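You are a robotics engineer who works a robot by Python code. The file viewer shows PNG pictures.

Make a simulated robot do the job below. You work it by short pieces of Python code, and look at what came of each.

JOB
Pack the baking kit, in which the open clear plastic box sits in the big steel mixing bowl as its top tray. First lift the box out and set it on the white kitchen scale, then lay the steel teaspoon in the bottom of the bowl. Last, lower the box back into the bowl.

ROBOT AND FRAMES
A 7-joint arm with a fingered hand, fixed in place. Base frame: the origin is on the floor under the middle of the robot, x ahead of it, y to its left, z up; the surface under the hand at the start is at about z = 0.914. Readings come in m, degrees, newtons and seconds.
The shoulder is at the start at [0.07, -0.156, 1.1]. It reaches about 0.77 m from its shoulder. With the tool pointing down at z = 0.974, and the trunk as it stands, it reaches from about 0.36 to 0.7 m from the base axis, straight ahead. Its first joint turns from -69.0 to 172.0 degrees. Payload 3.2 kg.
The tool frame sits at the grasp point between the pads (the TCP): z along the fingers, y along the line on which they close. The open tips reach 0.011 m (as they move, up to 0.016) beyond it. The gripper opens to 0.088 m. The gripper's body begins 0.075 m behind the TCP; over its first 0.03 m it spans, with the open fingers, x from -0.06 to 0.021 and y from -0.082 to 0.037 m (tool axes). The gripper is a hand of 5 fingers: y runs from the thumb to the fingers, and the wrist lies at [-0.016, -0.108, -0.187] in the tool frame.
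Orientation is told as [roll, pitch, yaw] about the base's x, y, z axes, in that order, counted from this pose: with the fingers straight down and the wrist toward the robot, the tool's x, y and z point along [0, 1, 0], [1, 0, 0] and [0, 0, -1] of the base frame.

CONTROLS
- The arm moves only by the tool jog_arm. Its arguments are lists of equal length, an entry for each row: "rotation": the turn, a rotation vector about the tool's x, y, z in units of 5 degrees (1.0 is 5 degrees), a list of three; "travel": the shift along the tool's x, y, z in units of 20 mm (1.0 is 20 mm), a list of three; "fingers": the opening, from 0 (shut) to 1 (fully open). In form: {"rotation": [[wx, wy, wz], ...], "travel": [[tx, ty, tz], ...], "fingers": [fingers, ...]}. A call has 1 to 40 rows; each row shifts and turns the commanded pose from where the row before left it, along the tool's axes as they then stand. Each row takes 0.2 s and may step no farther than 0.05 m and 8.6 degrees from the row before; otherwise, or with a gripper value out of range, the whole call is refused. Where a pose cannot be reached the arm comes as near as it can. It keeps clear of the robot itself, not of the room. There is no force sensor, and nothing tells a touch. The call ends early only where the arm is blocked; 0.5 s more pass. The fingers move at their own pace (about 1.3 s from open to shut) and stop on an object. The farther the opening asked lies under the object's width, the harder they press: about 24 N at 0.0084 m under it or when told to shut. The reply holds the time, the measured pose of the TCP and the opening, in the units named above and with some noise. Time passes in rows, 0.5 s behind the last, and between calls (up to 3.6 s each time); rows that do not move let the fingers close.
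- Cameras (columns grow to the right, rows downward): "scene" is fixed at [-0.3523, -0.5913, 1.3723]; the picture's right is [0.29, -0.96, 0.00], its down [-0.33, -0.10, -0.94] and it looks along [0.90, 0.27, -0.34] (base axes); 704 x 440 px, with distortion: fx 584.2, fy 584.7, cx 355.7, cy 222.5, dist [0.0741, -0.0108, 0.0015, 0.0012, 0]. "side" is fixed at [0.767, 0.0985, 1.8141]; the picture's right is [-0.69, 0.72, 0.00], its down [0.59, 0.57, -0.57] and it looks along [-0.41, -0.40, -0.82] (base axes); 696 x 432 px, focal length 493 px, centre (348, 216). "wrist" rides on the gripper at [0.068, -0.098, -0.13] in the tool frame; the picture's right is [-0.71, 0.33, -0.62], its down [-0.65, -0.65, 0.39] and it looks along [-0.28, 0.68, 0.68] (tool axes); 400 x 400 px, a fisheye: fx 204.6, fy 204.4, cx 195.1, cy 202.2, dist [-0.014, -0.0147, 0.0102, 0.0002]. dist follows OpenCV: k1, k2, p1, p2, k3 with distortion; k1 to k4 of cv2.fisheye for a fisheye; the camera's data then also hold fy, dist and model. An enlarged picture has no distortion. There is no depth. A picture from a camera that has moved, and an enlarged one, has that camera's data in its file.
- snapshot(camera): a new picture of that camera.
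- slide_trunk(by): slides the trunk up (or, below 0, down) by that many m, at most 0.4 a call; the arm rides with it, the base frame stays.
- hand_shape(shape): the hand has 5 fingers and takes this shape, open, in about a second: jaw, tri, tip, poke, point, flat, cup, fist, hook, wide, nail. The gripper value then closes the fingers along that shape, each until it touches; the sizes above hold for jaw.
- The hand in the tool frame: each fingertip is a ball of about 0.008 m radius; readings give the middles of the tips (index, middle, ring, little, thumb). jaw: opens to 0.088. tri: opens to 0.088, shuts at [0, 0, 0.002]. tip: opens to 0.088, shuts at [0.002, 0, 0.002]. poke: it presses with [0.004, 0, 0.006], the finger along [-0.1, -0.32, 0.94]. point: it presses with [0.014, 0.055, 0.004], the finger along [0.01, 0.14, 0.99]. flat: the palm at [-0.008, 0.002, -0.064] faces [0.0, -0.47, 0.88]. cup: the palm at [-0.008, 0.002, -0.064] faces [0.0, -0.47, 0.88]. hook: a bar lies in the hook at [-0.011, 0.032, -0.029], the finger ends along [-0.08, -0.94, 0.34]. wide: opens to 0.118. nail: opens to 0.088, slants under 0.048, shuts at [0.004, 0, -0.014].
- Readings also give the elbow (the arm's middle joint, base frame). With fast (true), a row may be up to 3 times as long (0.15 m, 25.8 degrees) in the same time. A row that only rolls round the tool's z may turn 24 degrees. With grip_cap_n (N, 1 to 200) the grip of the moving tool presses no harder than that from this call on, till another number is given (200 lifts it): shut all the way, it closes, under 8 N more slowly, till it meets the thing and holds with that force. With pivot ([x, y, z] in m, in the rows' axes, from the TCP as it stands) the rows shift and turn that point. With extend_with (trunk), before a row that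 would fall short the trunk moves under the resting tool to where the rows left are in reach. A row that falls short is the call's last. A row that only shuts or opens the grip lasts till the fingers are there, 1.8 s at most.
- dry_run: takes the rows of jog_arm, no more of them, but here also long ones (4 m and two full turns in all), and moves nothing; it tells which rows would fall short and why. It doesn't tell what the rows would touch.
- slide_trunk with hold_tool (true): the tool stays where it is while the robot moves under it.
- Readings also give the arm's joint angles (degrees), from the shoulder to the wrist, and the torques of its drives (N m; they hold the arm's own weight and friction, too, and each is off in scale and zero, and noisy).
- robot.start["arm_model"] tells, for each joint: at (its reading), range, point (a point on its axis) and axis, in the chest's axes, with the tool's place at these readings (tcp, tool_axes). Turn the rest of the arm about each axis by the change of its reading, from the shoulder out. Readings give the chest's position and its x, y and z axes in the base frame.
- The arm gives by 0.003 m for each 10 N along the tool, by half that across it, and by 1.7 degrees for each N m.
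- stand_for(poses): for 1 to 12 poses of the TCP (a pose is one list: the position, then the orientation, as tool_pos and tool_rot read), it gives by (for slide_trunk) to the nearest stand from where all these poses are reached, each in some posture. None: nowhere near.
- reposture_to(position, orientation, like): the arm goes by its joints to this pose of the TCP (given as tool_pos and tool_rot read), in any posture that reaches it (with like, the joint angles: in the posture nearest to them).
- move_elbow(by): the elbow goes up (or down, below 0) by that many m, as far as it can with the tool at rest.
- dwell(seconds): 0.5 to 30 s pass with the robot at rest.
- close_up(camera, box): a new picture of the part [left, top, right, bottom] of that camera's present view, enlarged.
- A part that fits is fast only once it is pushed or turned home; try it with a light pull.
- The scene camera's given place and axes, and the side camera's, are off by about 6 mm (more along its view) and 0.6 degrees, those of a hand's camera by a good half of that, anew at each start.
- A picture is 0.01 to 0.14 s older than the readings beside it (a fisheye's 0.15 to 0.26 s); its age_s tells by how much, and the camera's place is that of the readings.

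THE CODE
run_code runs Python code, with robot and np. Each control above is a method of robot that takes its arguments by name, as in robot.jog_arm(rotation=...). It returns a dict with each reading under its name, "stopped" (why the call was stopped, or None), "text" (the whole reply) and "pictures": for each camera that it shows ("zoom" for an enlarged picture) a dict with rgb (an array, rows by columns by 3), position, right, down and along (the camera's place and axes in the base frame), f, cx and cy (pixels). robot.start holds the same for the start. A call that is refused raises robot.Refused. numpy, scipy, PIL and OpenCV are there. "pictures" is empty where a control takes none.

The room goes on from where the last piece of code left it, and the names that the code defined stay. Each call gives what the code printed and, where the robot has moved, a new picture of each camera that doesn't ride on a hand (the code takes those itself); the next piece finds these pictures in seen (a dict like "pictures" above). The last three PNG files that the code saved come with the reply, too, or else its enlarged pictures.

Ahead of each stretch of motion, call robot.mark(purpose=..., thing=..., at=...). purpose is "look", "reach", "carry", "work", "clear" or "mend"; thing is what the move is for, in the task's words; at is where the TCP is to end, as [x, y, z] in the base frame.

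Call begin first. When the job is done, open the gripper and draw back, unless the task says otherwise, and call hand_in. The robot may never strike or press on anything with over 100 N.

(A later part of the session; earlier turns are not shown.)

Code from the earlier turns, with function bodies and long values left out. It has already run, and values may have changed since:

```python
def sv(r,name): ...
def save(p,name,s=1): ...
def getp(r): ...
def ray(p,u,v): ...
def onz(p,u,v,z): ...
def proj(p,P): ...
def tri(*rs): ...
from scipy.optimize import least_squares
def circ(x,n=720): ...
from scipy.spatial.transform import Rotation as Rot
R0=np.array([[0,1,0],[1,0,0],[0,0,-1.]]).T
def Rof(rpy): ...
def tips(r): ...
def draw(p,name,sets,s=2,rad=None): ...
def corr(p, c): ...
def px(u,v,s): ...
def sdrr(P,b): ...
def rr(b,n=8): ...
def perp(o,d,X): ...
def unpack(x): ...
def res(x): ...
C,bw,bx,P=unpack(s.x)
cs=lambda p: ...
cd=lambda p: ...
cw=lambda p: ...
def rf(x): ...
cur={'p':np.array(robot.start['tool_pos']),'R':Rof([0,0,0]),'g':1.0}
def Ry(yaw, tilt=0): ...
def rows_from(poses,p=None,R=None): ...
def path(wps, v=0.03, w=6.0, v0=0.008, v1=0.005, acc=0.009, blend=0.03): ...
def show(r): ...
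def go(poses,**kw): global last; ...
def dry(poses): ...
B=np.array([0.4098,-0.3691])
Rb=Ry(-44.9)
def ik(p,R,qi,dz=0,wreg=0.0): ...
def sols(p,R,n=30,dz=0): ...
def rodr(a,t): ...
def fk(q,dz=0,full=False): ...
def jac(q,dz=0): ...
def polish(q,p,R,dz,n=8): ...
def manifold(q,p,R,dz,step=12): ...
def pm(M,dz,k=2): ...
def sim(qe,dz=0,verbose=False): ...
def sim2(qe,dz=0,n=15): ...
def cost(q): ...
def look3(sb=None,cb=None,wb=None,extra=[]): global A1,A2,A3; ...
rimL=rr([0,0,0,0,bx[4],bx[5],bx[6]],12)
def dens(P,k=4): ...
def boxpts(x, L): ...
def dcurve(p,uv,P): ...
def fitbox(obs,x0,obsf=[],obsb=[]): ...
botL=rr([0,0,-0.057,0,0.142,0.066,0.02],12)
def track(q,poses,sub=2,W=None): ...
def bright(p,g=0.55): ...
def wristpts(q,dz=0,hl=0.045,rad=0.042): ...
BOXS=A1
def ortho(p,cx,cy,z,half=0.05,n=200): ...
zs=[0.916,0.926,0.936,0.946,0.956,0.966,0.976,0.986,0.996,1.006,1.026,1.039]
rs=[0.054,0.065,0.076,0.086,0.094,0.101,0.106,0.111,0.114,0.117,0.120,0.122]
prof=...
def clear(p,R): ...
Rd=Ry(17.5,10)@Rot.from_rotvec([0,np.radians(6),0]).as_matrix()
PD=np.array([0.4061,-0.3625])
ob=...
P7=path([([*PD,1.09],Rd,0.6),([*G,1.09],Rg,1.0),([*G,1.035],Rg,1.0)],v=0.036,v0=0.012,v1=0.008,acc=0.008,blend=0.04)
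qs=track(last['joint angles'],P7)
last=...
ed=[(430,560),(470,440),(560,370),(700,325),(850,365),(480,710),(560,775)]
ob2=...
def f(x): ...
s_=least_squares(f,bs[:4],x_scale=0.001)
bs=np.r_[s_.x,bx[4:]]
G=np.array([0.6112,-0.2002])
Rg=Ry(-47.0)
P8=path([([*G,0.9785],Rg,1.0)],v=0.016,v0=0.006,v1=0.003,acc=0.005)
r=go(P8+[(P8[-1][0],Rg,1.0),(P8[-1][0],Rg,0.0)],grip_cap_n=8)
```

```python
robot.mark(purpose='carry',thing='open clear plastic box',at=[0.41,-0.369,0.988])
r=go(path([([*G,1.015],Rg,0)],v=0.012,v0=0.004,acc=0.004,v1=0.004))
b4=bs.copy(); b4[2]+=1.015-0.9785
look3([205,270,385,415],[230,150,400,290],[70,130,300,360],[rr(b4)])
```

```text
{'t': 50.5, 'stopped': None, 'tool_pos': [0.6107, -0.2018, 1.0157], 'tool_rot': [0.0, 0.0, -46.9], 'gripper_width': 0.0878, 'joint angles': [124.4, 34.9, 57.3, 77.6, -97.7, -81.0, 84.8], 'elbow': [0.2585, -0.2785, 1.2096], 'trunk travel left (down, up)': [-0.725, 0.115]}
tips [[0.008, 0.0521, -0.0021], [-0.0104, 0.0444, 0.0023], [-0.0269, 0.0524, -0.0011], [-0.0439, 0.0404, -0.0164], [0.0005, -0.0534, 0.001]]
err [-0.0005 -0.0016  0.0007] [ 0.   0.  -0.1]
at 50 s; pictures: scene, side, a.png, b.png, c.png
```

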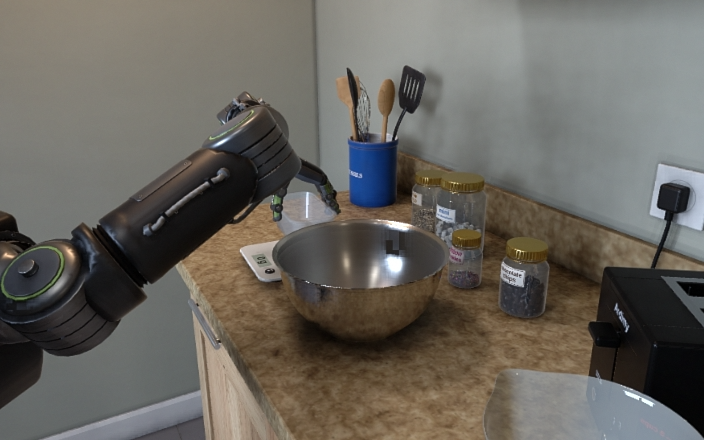

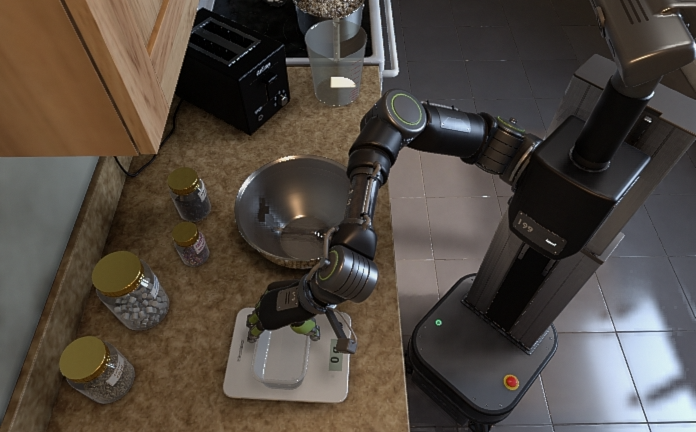

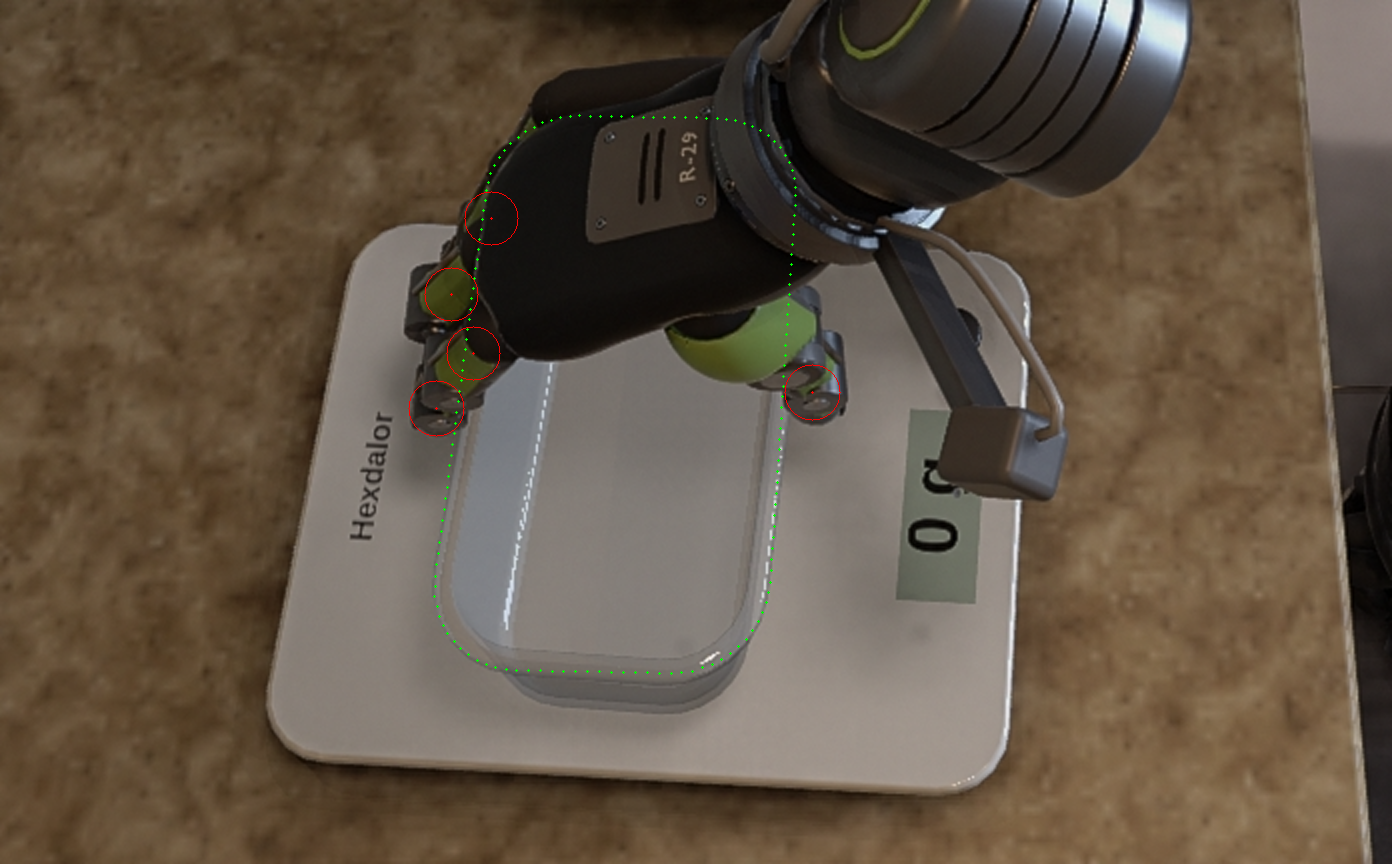

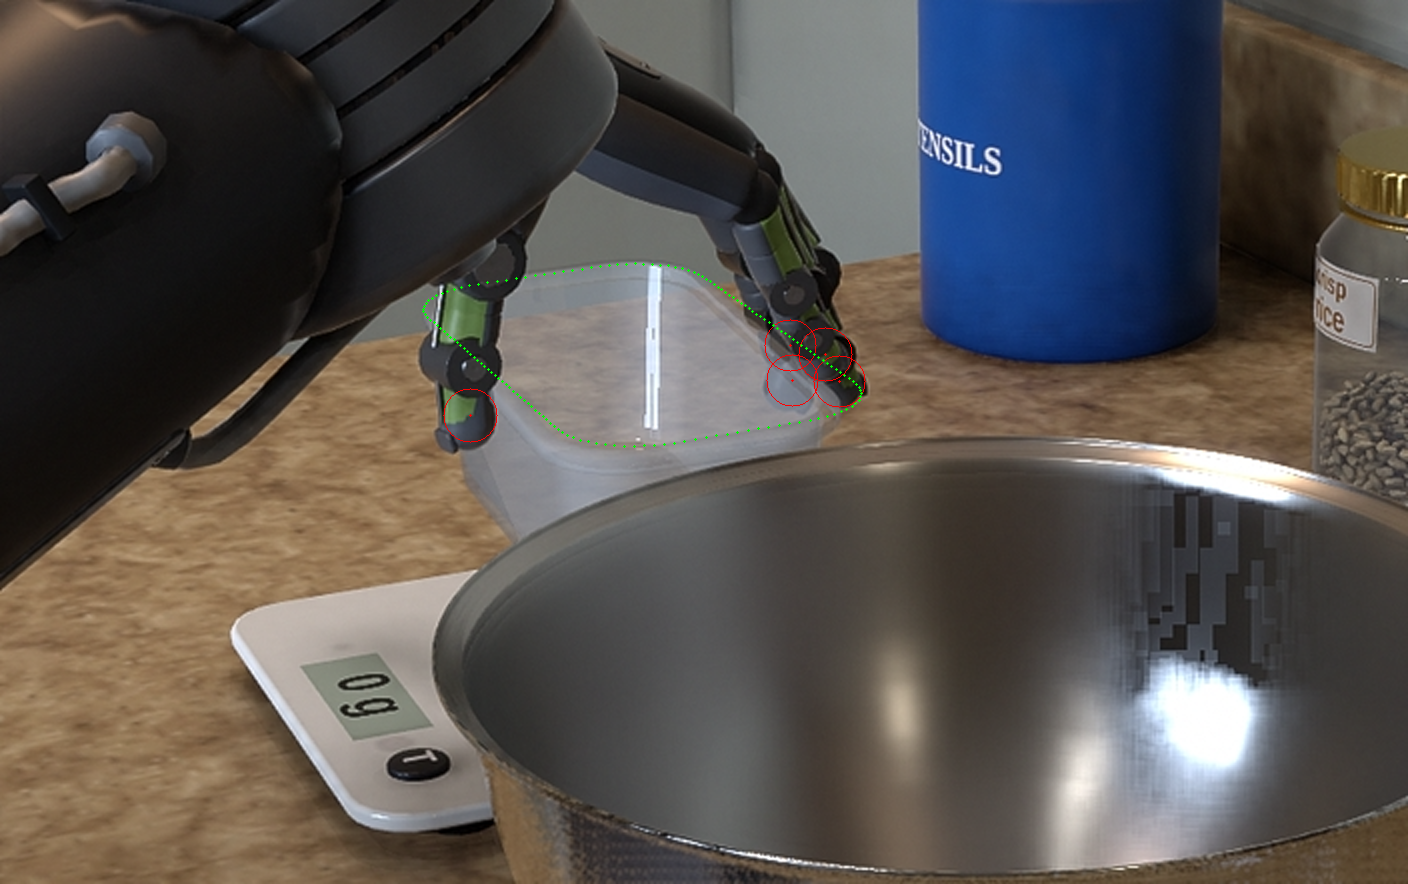

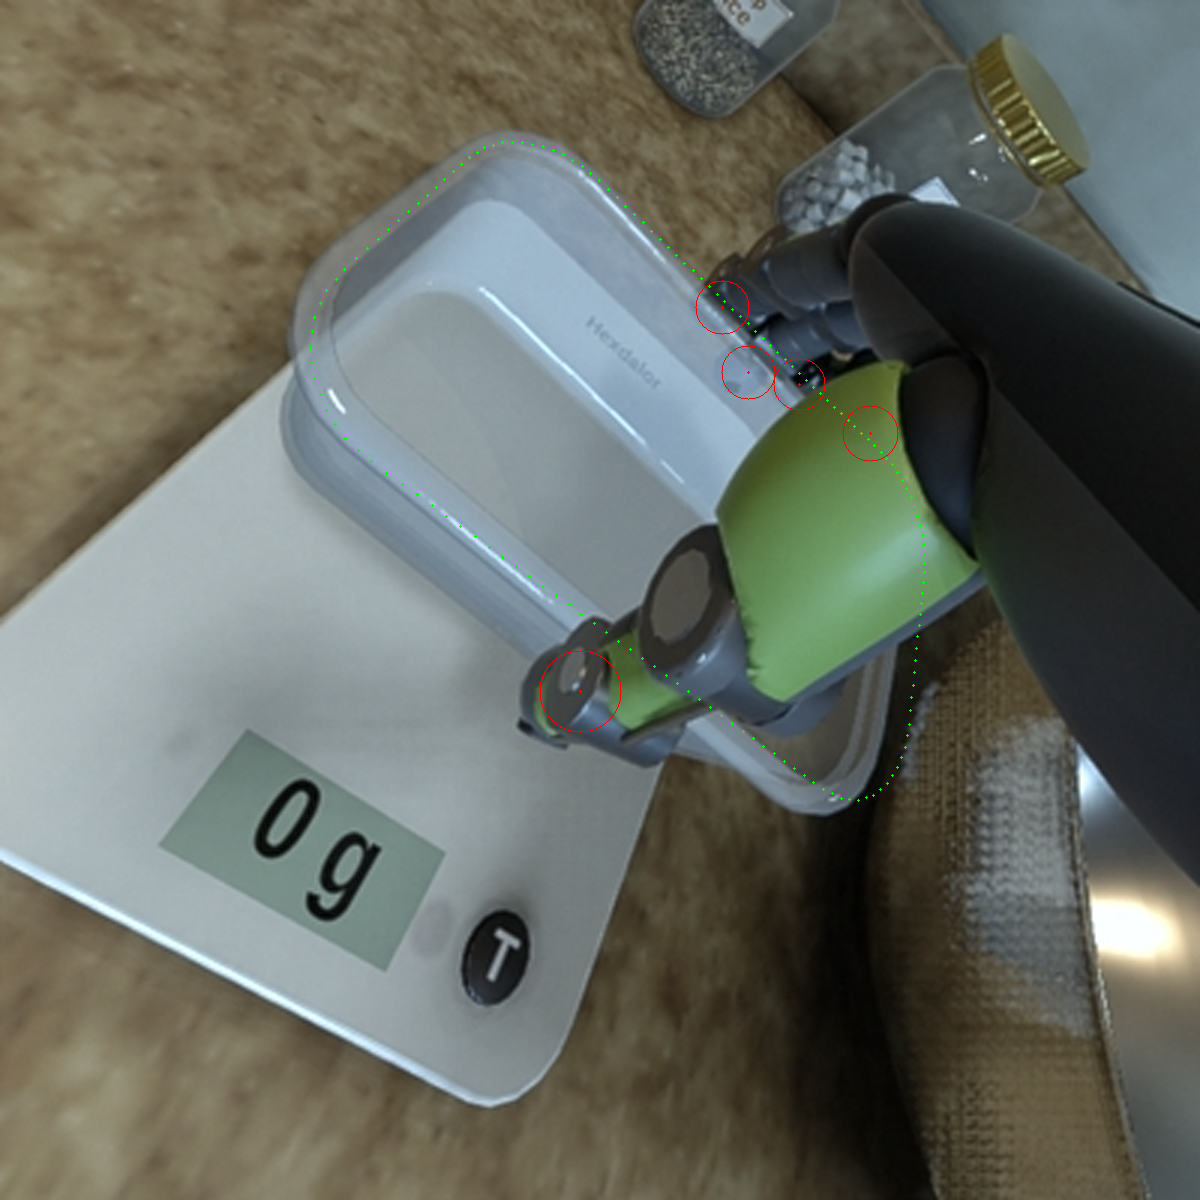

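```python
obs=[(cd(A1),px(*a,2)) for a in [(452,450),(436,570),(445,630),(490,668),(580,679),(660,684),(730,662),(764,600),(777,480)]]
obs+=[(cs(A2),px(*a,2)) for a in [(423,300),(540,271),(640,262),(700,275),(858,403)]]
obs+=[(cw(A3),px(*a,3)) for a in [(510,131),(450,160),(370,218),(305,280),(292,330),(600,180),(690,272),(820,815),(870,780),(892,680)]]
obsf=[(cd(A1),px(*a,2)) for a in [(555,400),(530,520),(514,620)]]+[(cw(A3),px(*a,3)) for a in [(370,325),(440,292),(480,308),(600,415),(700,510)]]
xb=fitbox(obs,np.r_[G,1.025,0,0,-0.04],obsf); print(xb[:3],np.degrees(xb[3:]),'rel to tcp',xb[:3]-last['tool_pos'])
def level(xb,yawbox):
    Rbox=Rot.from_euler('z',bx[3]).as_matrix()@Rot.from_rotvec(xb[3:6]).as_matrix()
    D=Rot.from_euler('z',yawbox,degrees=True).as_matrix()@Rbox.T
    return D@cur['R'], D@(xb[:3]-cur['p'])
Rl,off=level(xb,43.0); print(Rot.from_matrix(Rl@R0.T).as_euler('xyz',degrees=True),off)
PB=B-off[:2]
P9=path([([*G,1.115],Rl,0),([*PB,1.115],Rl,0),([*PB,1.05],Rl,0)],v=0.028,v0=0.008,v1=0.005,acc=0.005,blend=0.03)
mn=9
for p_ in P9:
    X=p_[0]+off+botL@Rot.from_euler('z',43,degrees=True).as_matrix().T
    mn=min(mn,min(np.linalg.norm(prof-[np.hypot(*(x[:2]-B)),x[2]],axis=1).min() for x in X))
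print('box to bowl',mn,len(P9)); print([q.round().tolist() for q in track(last['joint angles'],P9)[::4]])
assert mn>0.015
r=go(P9)
b5=np.r_[cur['p']+off,np.radians(43),bx[4:]]
look3([235,130,375,270],[280,170,440,300],[70,130,300,360],[rr(b5)])
```

```text
res [-0.7  0.5  1.3  1.   0.  -0.3 -0.1  0.6  0.4  0.   0.3  0.5  0.3 -2.7 -0.7 -0.1 -0.8 -0.9 -0.8 -0.1 -0.5 -1.4  0.1  0.2  1.6 -0.4 -0.6 -0.2  0.4
  0.1 -0.5  0.3]
[ 0.6124 -0.1972  1.0252] [ 0.2979 -1.6319 -4.005 ] rel to tcp [0.0017 0.0046 0.0095]
[ -1.631   -0.3009 -45.1004] [0.0013 0.0033 0.0101]
box to bowl 0.02906805005031843 20
[[125.0, 34.0, 58.0, 76.0, -97.0, -82.0, 84.0], [129.0, 30.0, 61.0, 67.0, -93.0, -88.0, 73.0], [141.0, 50.0, 59.0, 88.0, -96.0, -93.0, 73.0], [154.0, 74.0, 56.0, 106.0, -103.0, -101.0, 65.0], [159.0, 93.0, 55.0, 117.0, -114.0, -107.0, 58.0]]
{'t': 55.4, 'stopped': None, 'tool_pos': [0.4087, -0.3746, 1.05], 'tool_rot': [-1.7, -0.3, -45.4], 'gripper_width': 0.0892, 'joint angles': [154.6, 96.8, 55.6, 121.2, -117.0, -105.3, 59.4], 'elbow': [0.0815, -0.4058, 1.0867], 'trunk travel left (down, up)': [-0.725, 0.115]}
tips [[0.0081, 0.0503, -0.0022], [-0.0099, 0.0437, 0.0037], [-0.0269, 0.0524, -0.0011], [-0.0457, 0.0484, -0.0218], [0.0002, -0.053, 0.001]]
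err [ 0.0002 -0.0022 -0.    ] [ 0.0096 -0.0706  0.2994]
at 55 s; pictures: scene, side, a.png, b.png, c.png
```

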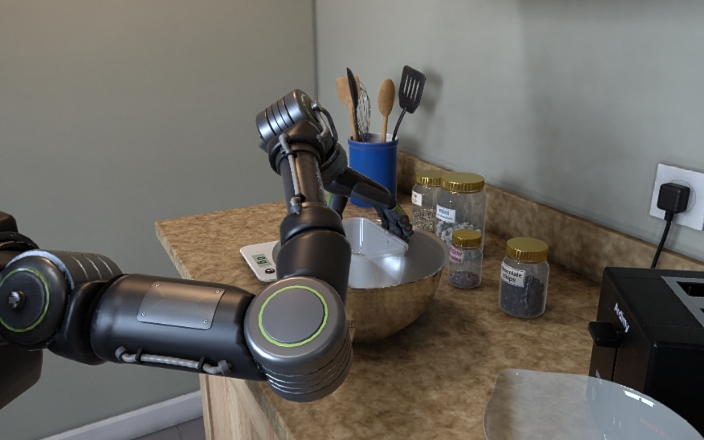

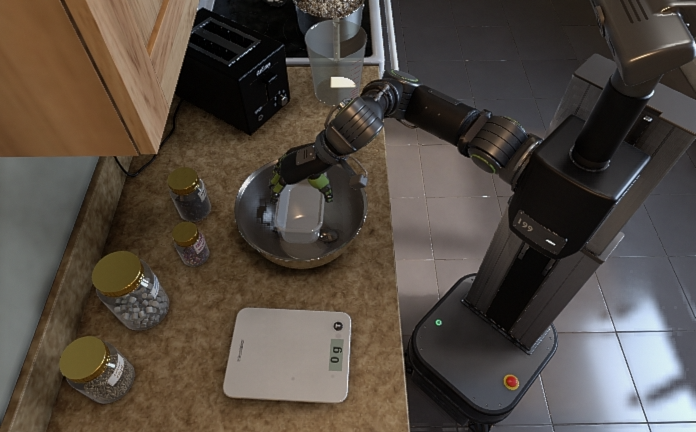

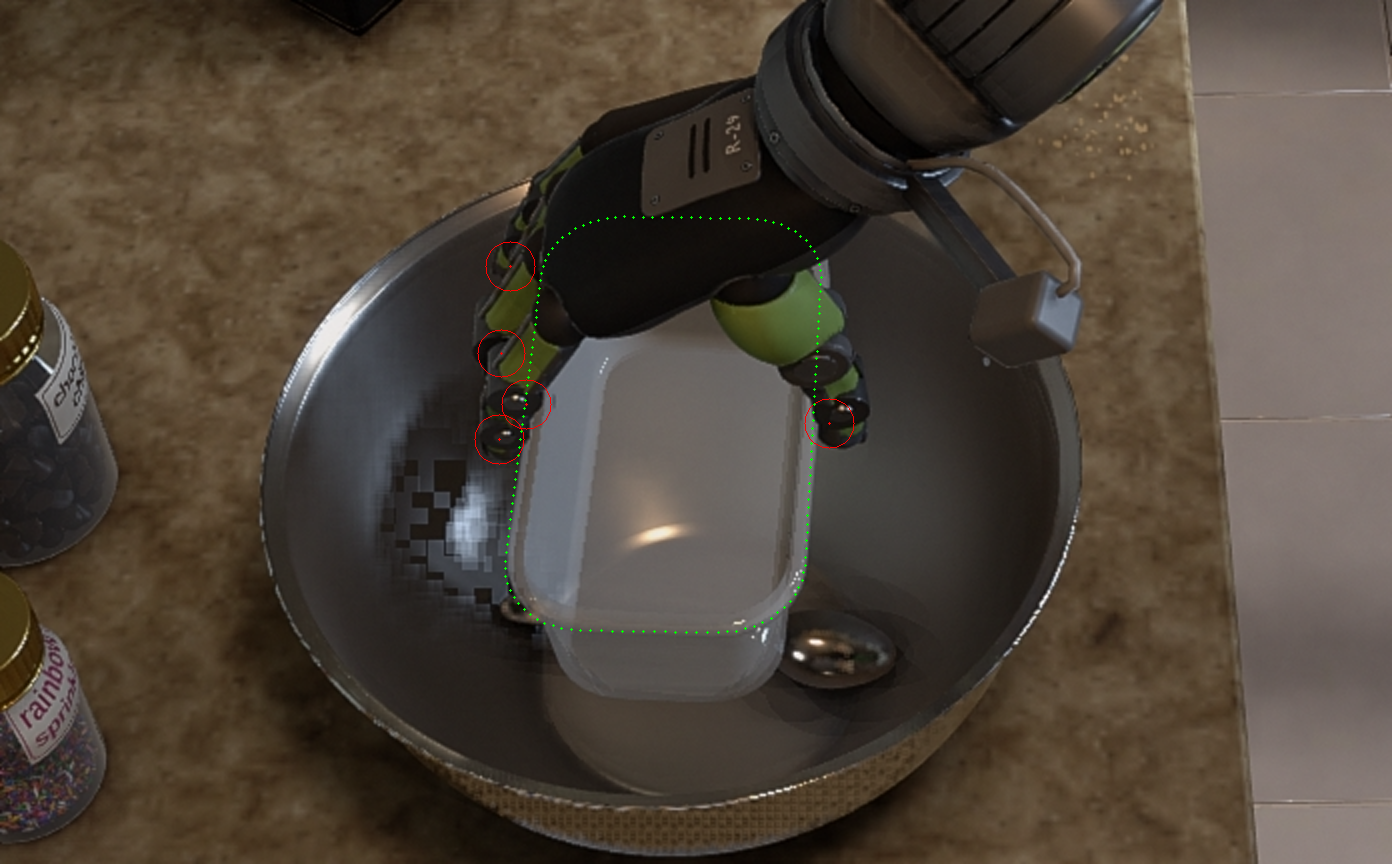

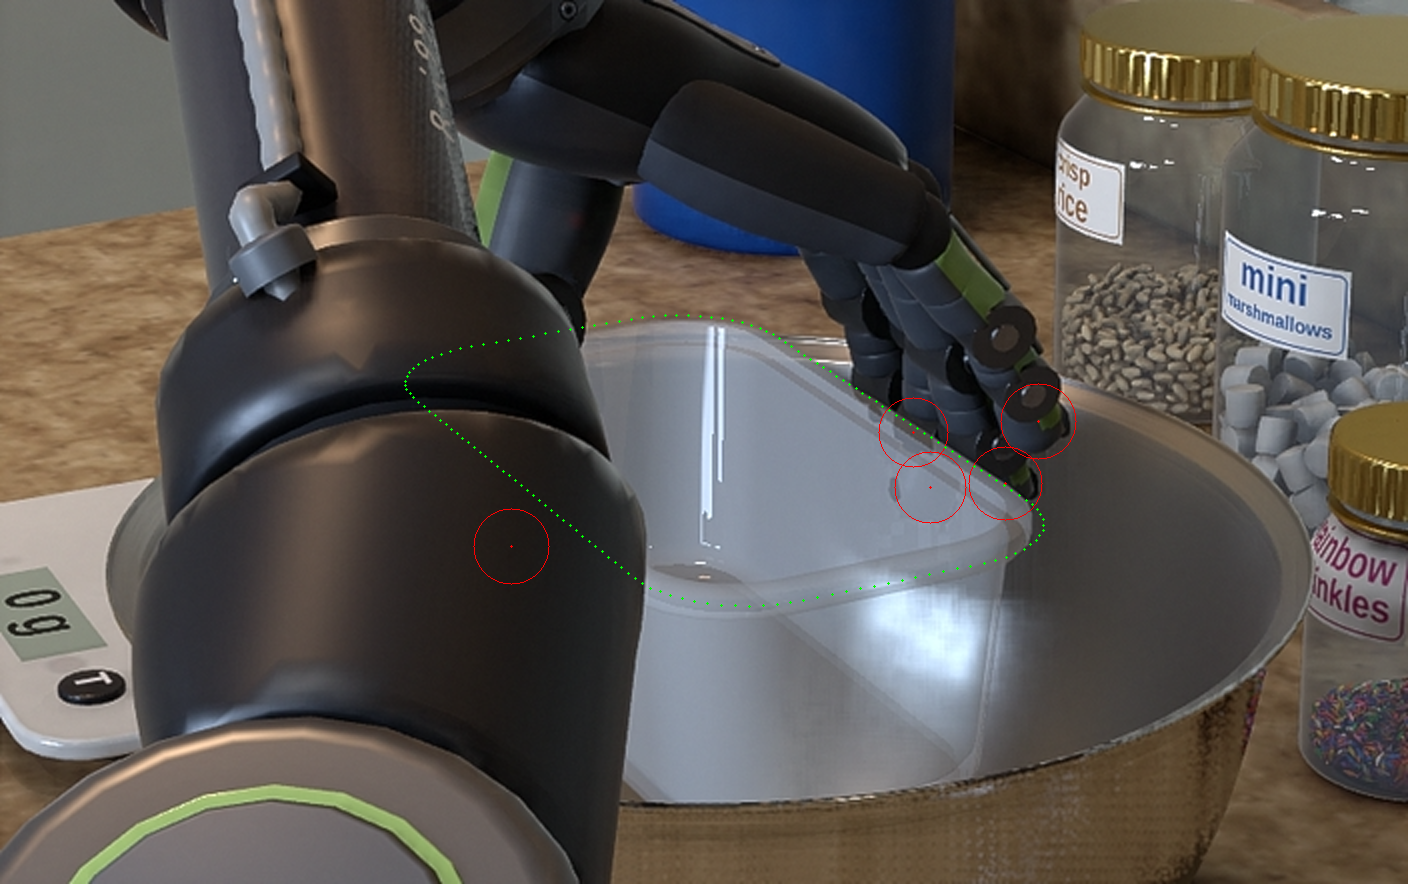

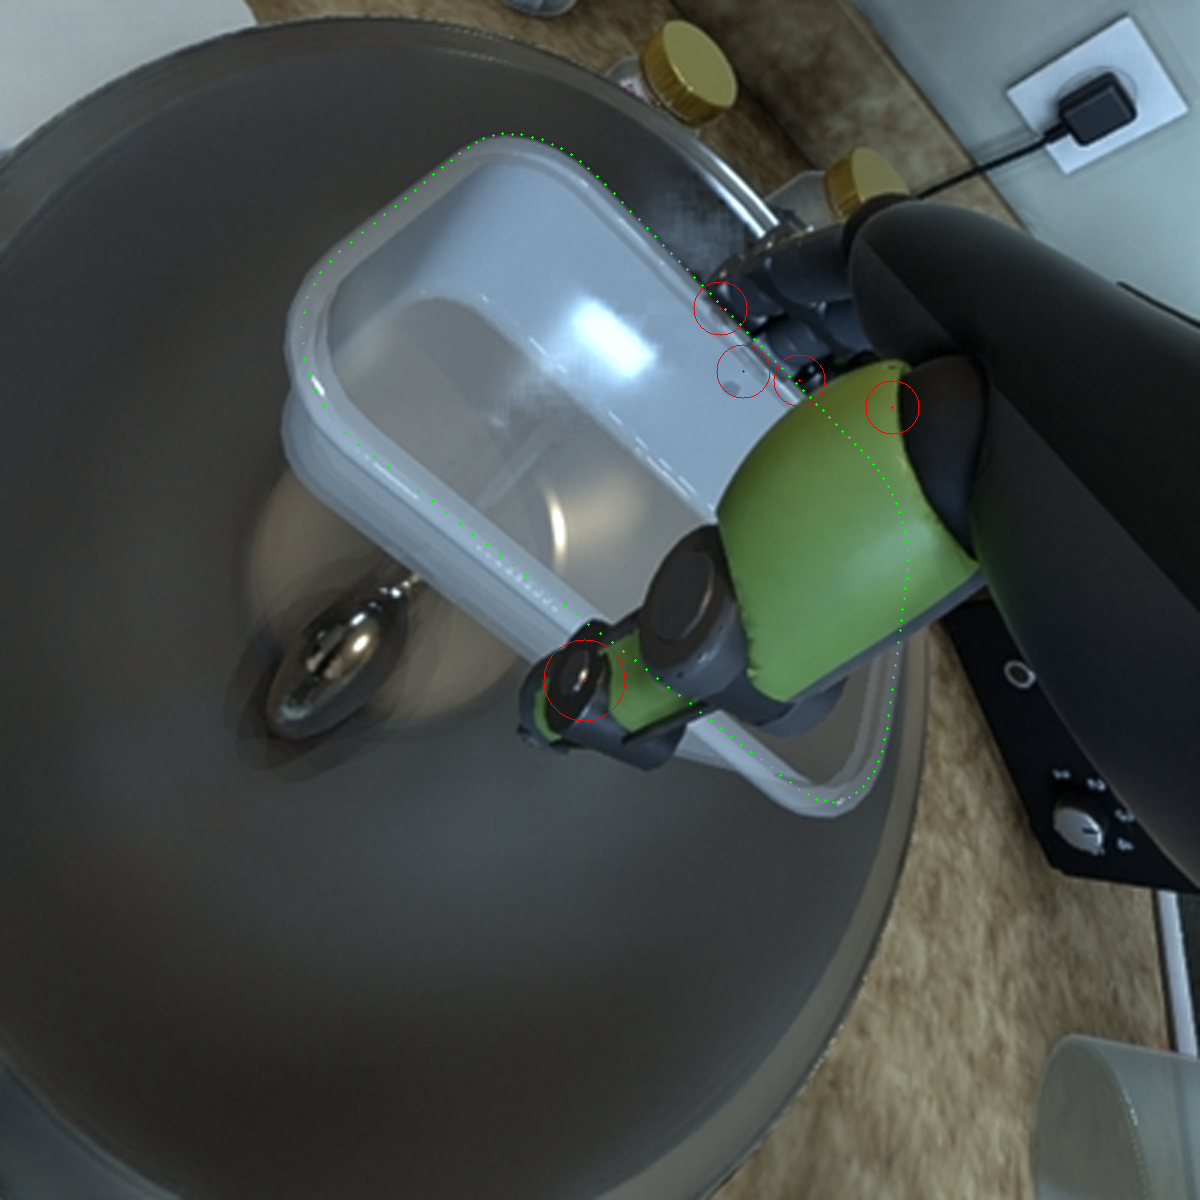

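```python
obs=[(cd(A1),px(*a,2)) for a in [(520,460),(507,560),(514,600),(555,628),(650,633),(720,635),(780,618),(806,570),(816,460),(830,275)]]
obs+=[(cs(A2),px(*a,2)) for a in [(590,333),(670,320),(740,327),(800,360),(920,437),(1010,492),(1032,520)]]
obs+=[(cw(A3),px(*a,3)) for a in [(505,136),(450,160),(370,218),(303,278),(285,335),(600,188),(690,280),(825,816),(875,778),(897,680)]]
obsf=[(cd(A1),px(*a,2)) for a in [(604,390),(635,352),(700,347),(590,490),(580,580)]]+[(cw(A3),px(*a,3)) for a in [(370,328),(435,298),(480,314),(600,418),(700,515)]]
xb=fitbox(obs,np.r_[B,1.06,0,0,-0.04],obsf); print(xb[:3],np.degrees(xb[3:]),'rel to cmd',xb[:3]-cur['p'])
print('spoon tip',tri(ray(cd(A1),*px(896,660,2)),ray(cw(A3),*px(275,732,3))),'neck',tri(ray(cd(A1),*px(765,634,2)),ray(cw(A3),*px(403,587,3))))
Rl2,off2=level(xb,42.5); print(Rot.from_matrix(Rl2@R0.T).as_euler('xyz',degrees=True),off2)
draw(cd(A1),'a.png',[boxpts(xb,rimL),boxpts(xb,botL),circ(bw,150)]); draw(cs(A2),'b.png',[boxpts(xb,rimL),boxpts(xb,botL),circ(bw,150)])
```

```text
res [-0.7 -0.3 -0.5  0.3  0.8  0.8  0.   0.3 -0.3 -0.4  0.3 -0.3 -0.2  0.3  0.2 -0.3 -0.1 -0.3 -0.1 -0.6 -0.6 -0.9  0.3  0.2 -0.4  0.3 -0.2 -0.5 -0.2
 -0.  -1.  -0.5 -0.4  1.1  0.7 -0.4  1. ]
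[ 0.4091 -0.3675  1.06  ] [-0.0223  1.1004 -3.1549] rel to cmd [0.0006 0.0049 0.01  ]
spoon tip (array([ 0.3716, -0.3084,  0.9419]), [0.0006, 0.0006]) neck (array([ 0.3992, -0.3439,  0.9503]), [0.0004, 0.0004])
[ -0.5305  -0.3047 -44.5611] [0.0004 0.0048 0.0101]
at 55 s; pictures: a.png, b.png
```

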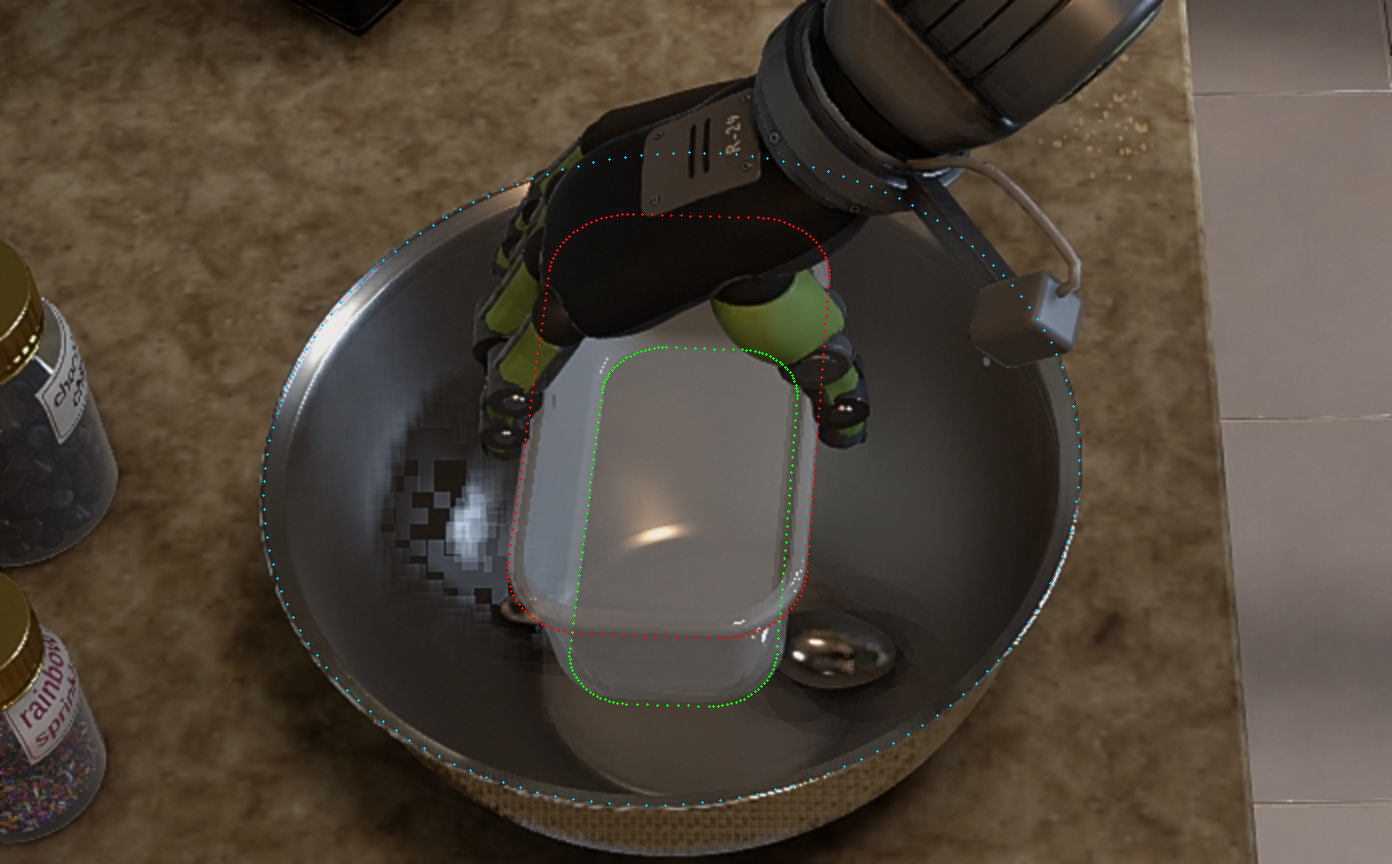

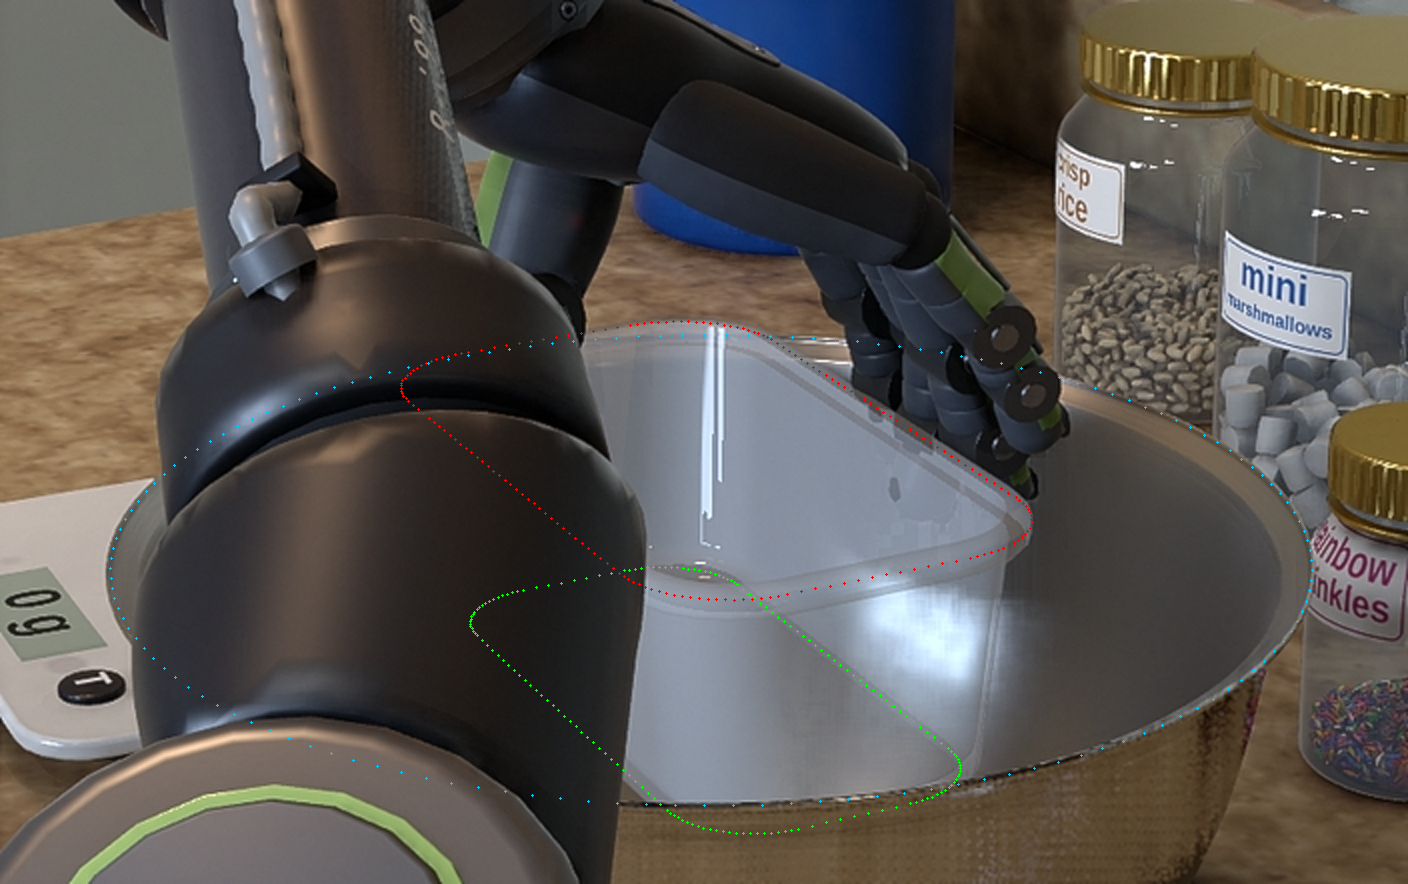

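```python
PB=np.array([0.4097,-0.3691])-off2[:2]
robot.mark(purpose='carry',thing='open clear plastic box',at=[float(PB[0]),float(PB[1]),0.988])
r=go(path([([*PB,1.02],Rl2,0),([*PB,0.988],Rl2,0)],v=0.014,v0=0.006,v1=0.002,acc=0.003,blend=0.01))
print(r['joint torques'])
b6=np.r_[0.4097,-0.3691,0.998,np.radians(42.5),bx[4:]]
look3([235,150,375,270],[280,190,440,300],[70,130,300,360],[rr(b6)])
```

```text
{'t': 57.2, 'stopped': None, 'tool_pos': [0.4081, -0.3742, 0.9894], 'tool_rot': [-0.7, 0.0, -44.8], 'gripper_width': 0.0891, 'joint angles': [145.8, 104.8, 55.0, 126.2, -123.8, -98.0, 60.6], 'elbow': [0.0598, -0.4029, 1.0546], 'trunk travel left (down, up)': [-0.725, 0.115]}
tips [[0.0092, 0.0504, -0.0018], [-0.0097, 0.0426, 0.0038], [-0.0278, 0.0515, -0.0013], [-0.0451, 0.0491, -0.0219], [0.0011, -0.0542, 0.0013]]
err [-0.0012 -0.0003  0.0014] [ 0.3073 -0.1702  0.2356]
[4.22, -6.45, 5.07, 0.57, -0.38, 0.3, -0.01]
at 57 s; pictures: scene, side, a.png, b.png, c.png
```

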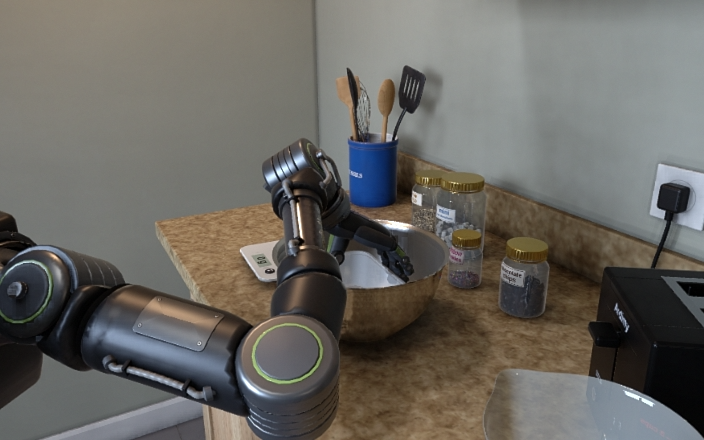

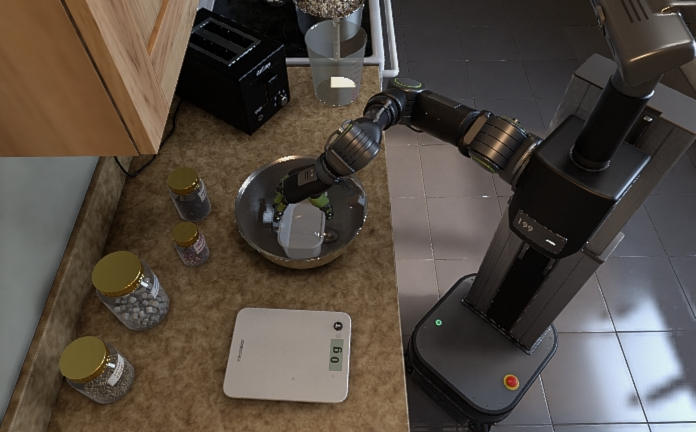

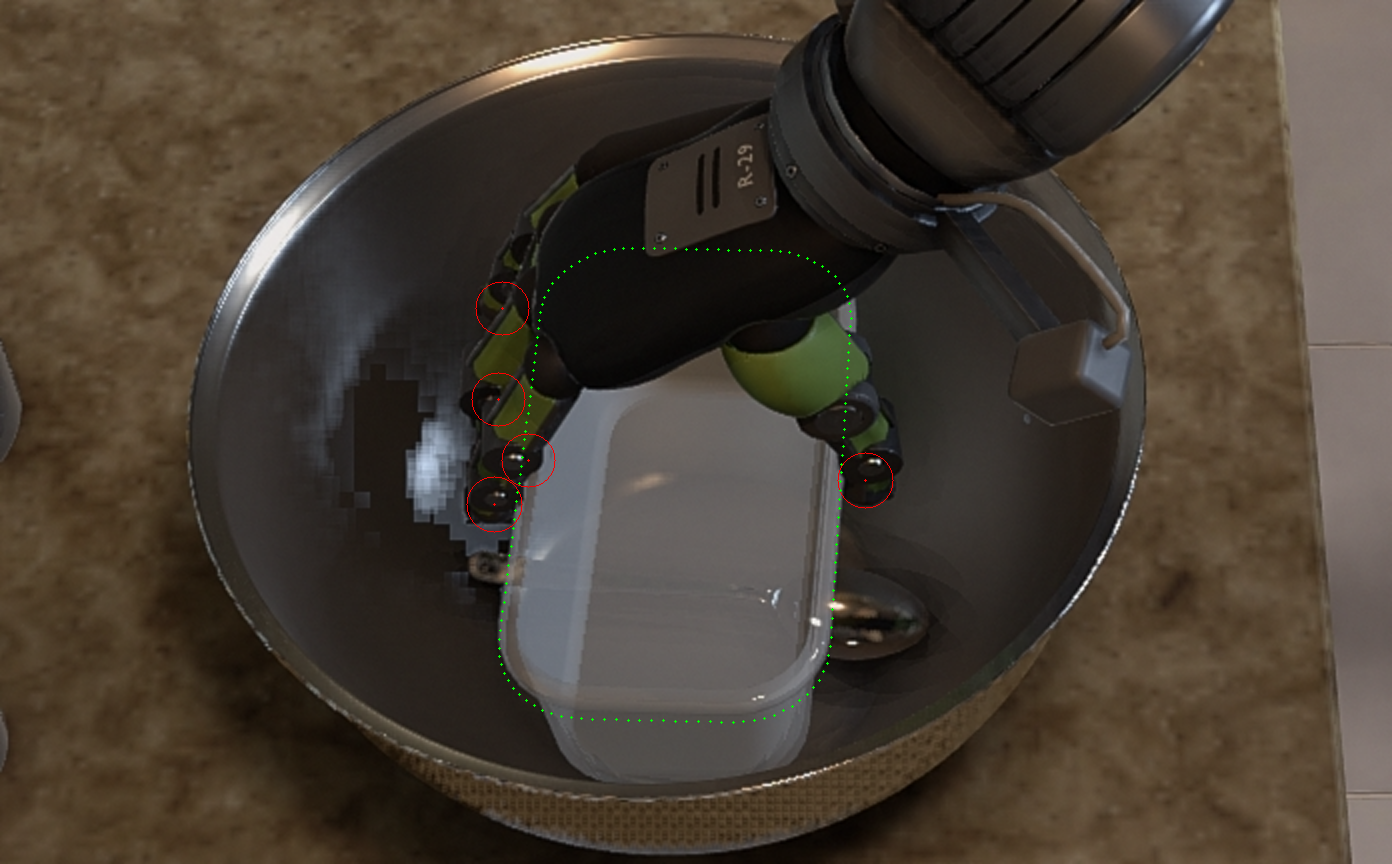

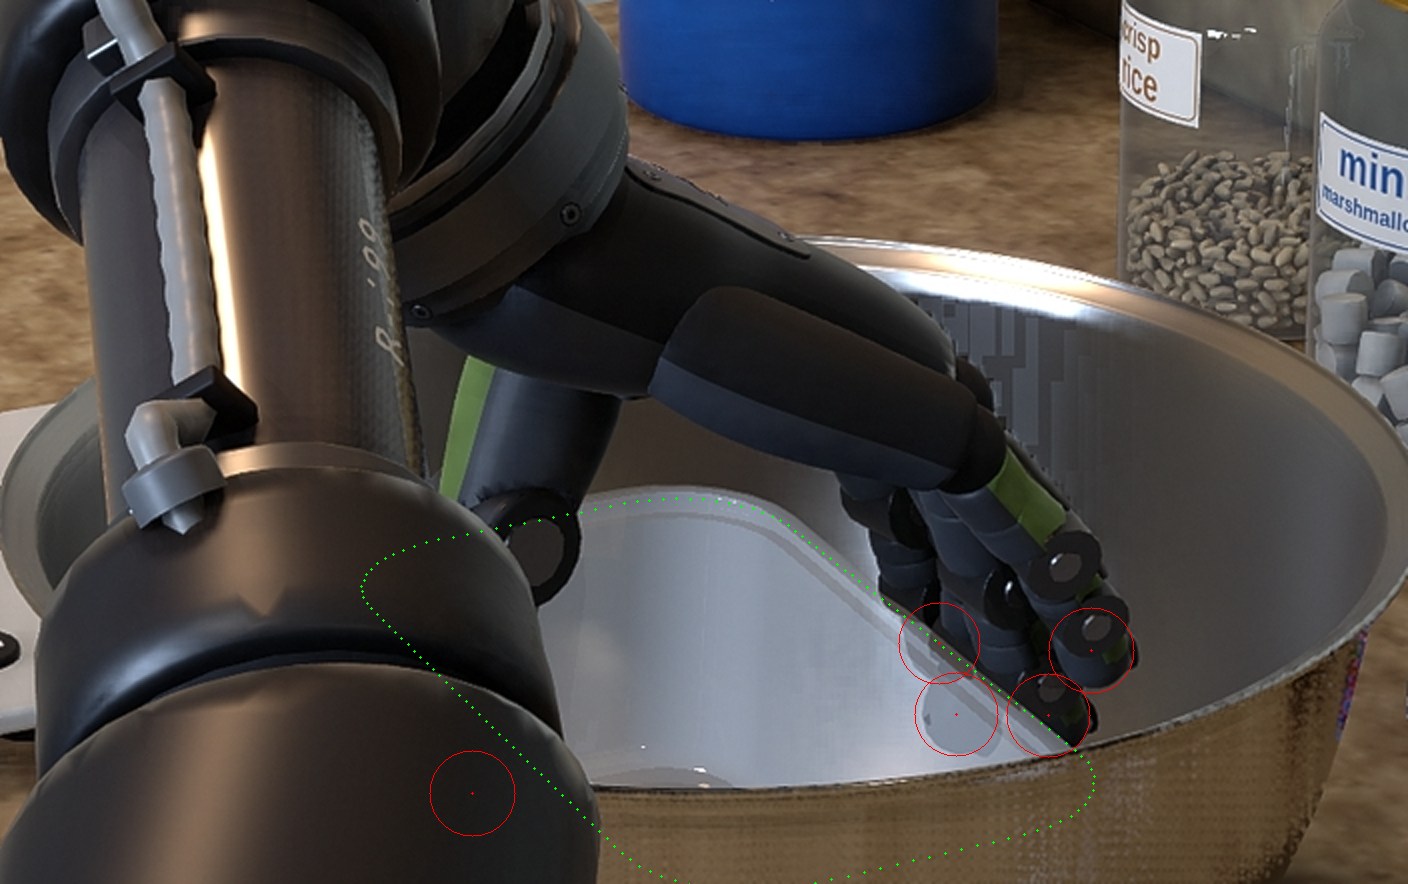

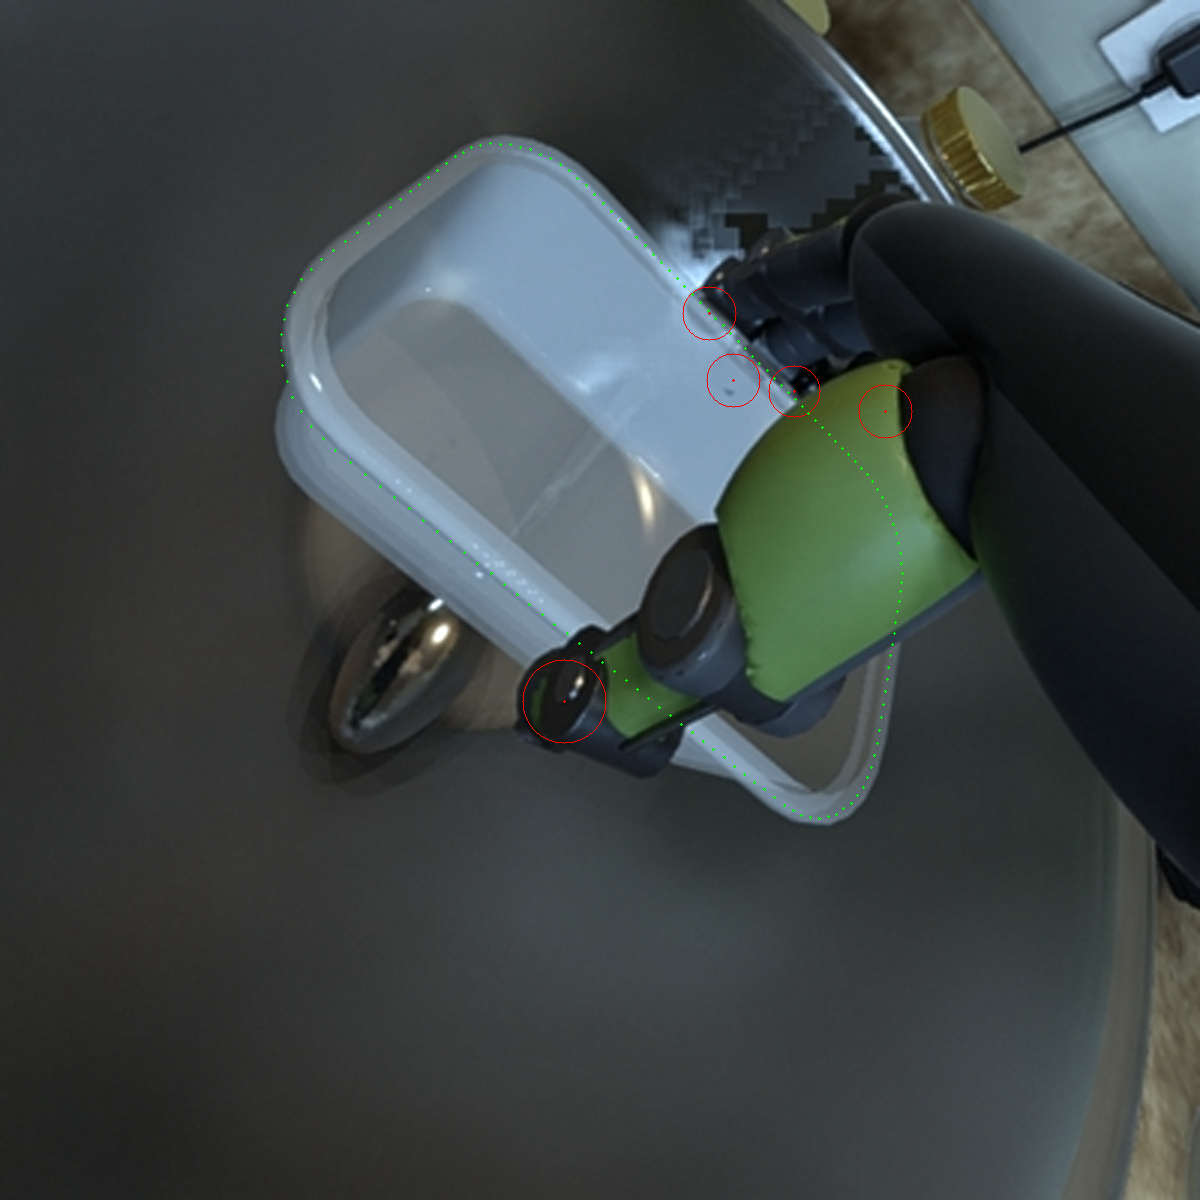

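```python
robot.mark(purpose='clear',thing='open clear plastic box',at=[float(PB[0]),float(PB[1]),1.13])
p0=cur['p'].copy()
r=go([(p0,Rl2,1.0)])
assert r['gripper_width']>0.11
r=go(path([([*PB,1.13],Rb,1.0)],v=0.028,v0=0.005,v1=0.008,acc=0.007))
look3([235,150,375,270],[280,190,440,300],[50,170,250,370],[rr(bx)])
```

```text
{'t': 58.9, 'stopped': None, 'tool_pos': [0.4092, -0.3728, 0.9886], 'tool_rot': [-0.7, 0.0, -44.8], 'gripper_width': 0.1178, 'joint angles': [145.7, 104.7, 54.9, 126.2, -123.8, -97.9, 60.8], 'elbow': [0.0598, -0.4029, 1.0546], 'trunk travel left (down, up)': [-0.725, 0.115]}
tips [[0.0092, 0.0649, -0.0113], [-0.0097, 0.0659, -0.0067], [-0.0278, 0.0642, -0.0097], [-0.0487, 0.0595, -0.0306], [-0.0004, -0.0684, -0.0046]]
err [-0.0001  0.0011  0.0006] [ 0.3073 -0.1702  0.2356]
{'t': 61.3, 'stopped': None, 'tool_pos': [0.4092, -0.3737, 1.1301], 'tool_rot': [0.1, 0.2, -44.8], 'gripper_width': 0.1178, 'joint angles': [155.4, 86.0, 64.7, 109.9, -107.8, -109.4, 56.1], 'elbow': [0.0995, -0.4043, 1.1314], 'trunk travel left (down, up)': [-0.725, 0.115]}
tips [[0.0092, 0.0649, -0.0113], [-0.0097, 0.0659, -0.0067], [-0.0281, 0.0661, -0.0107], [-0.0487, 0.0595, -0.0306], [-0.0004, -0.0684, -0.0046]]
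err [-0.0001  0.0002  0.0001] [ 0.2001  0.0998 -0.0998]
at 61 s; pictures: scene, side, a.png, b.png, c.png
```

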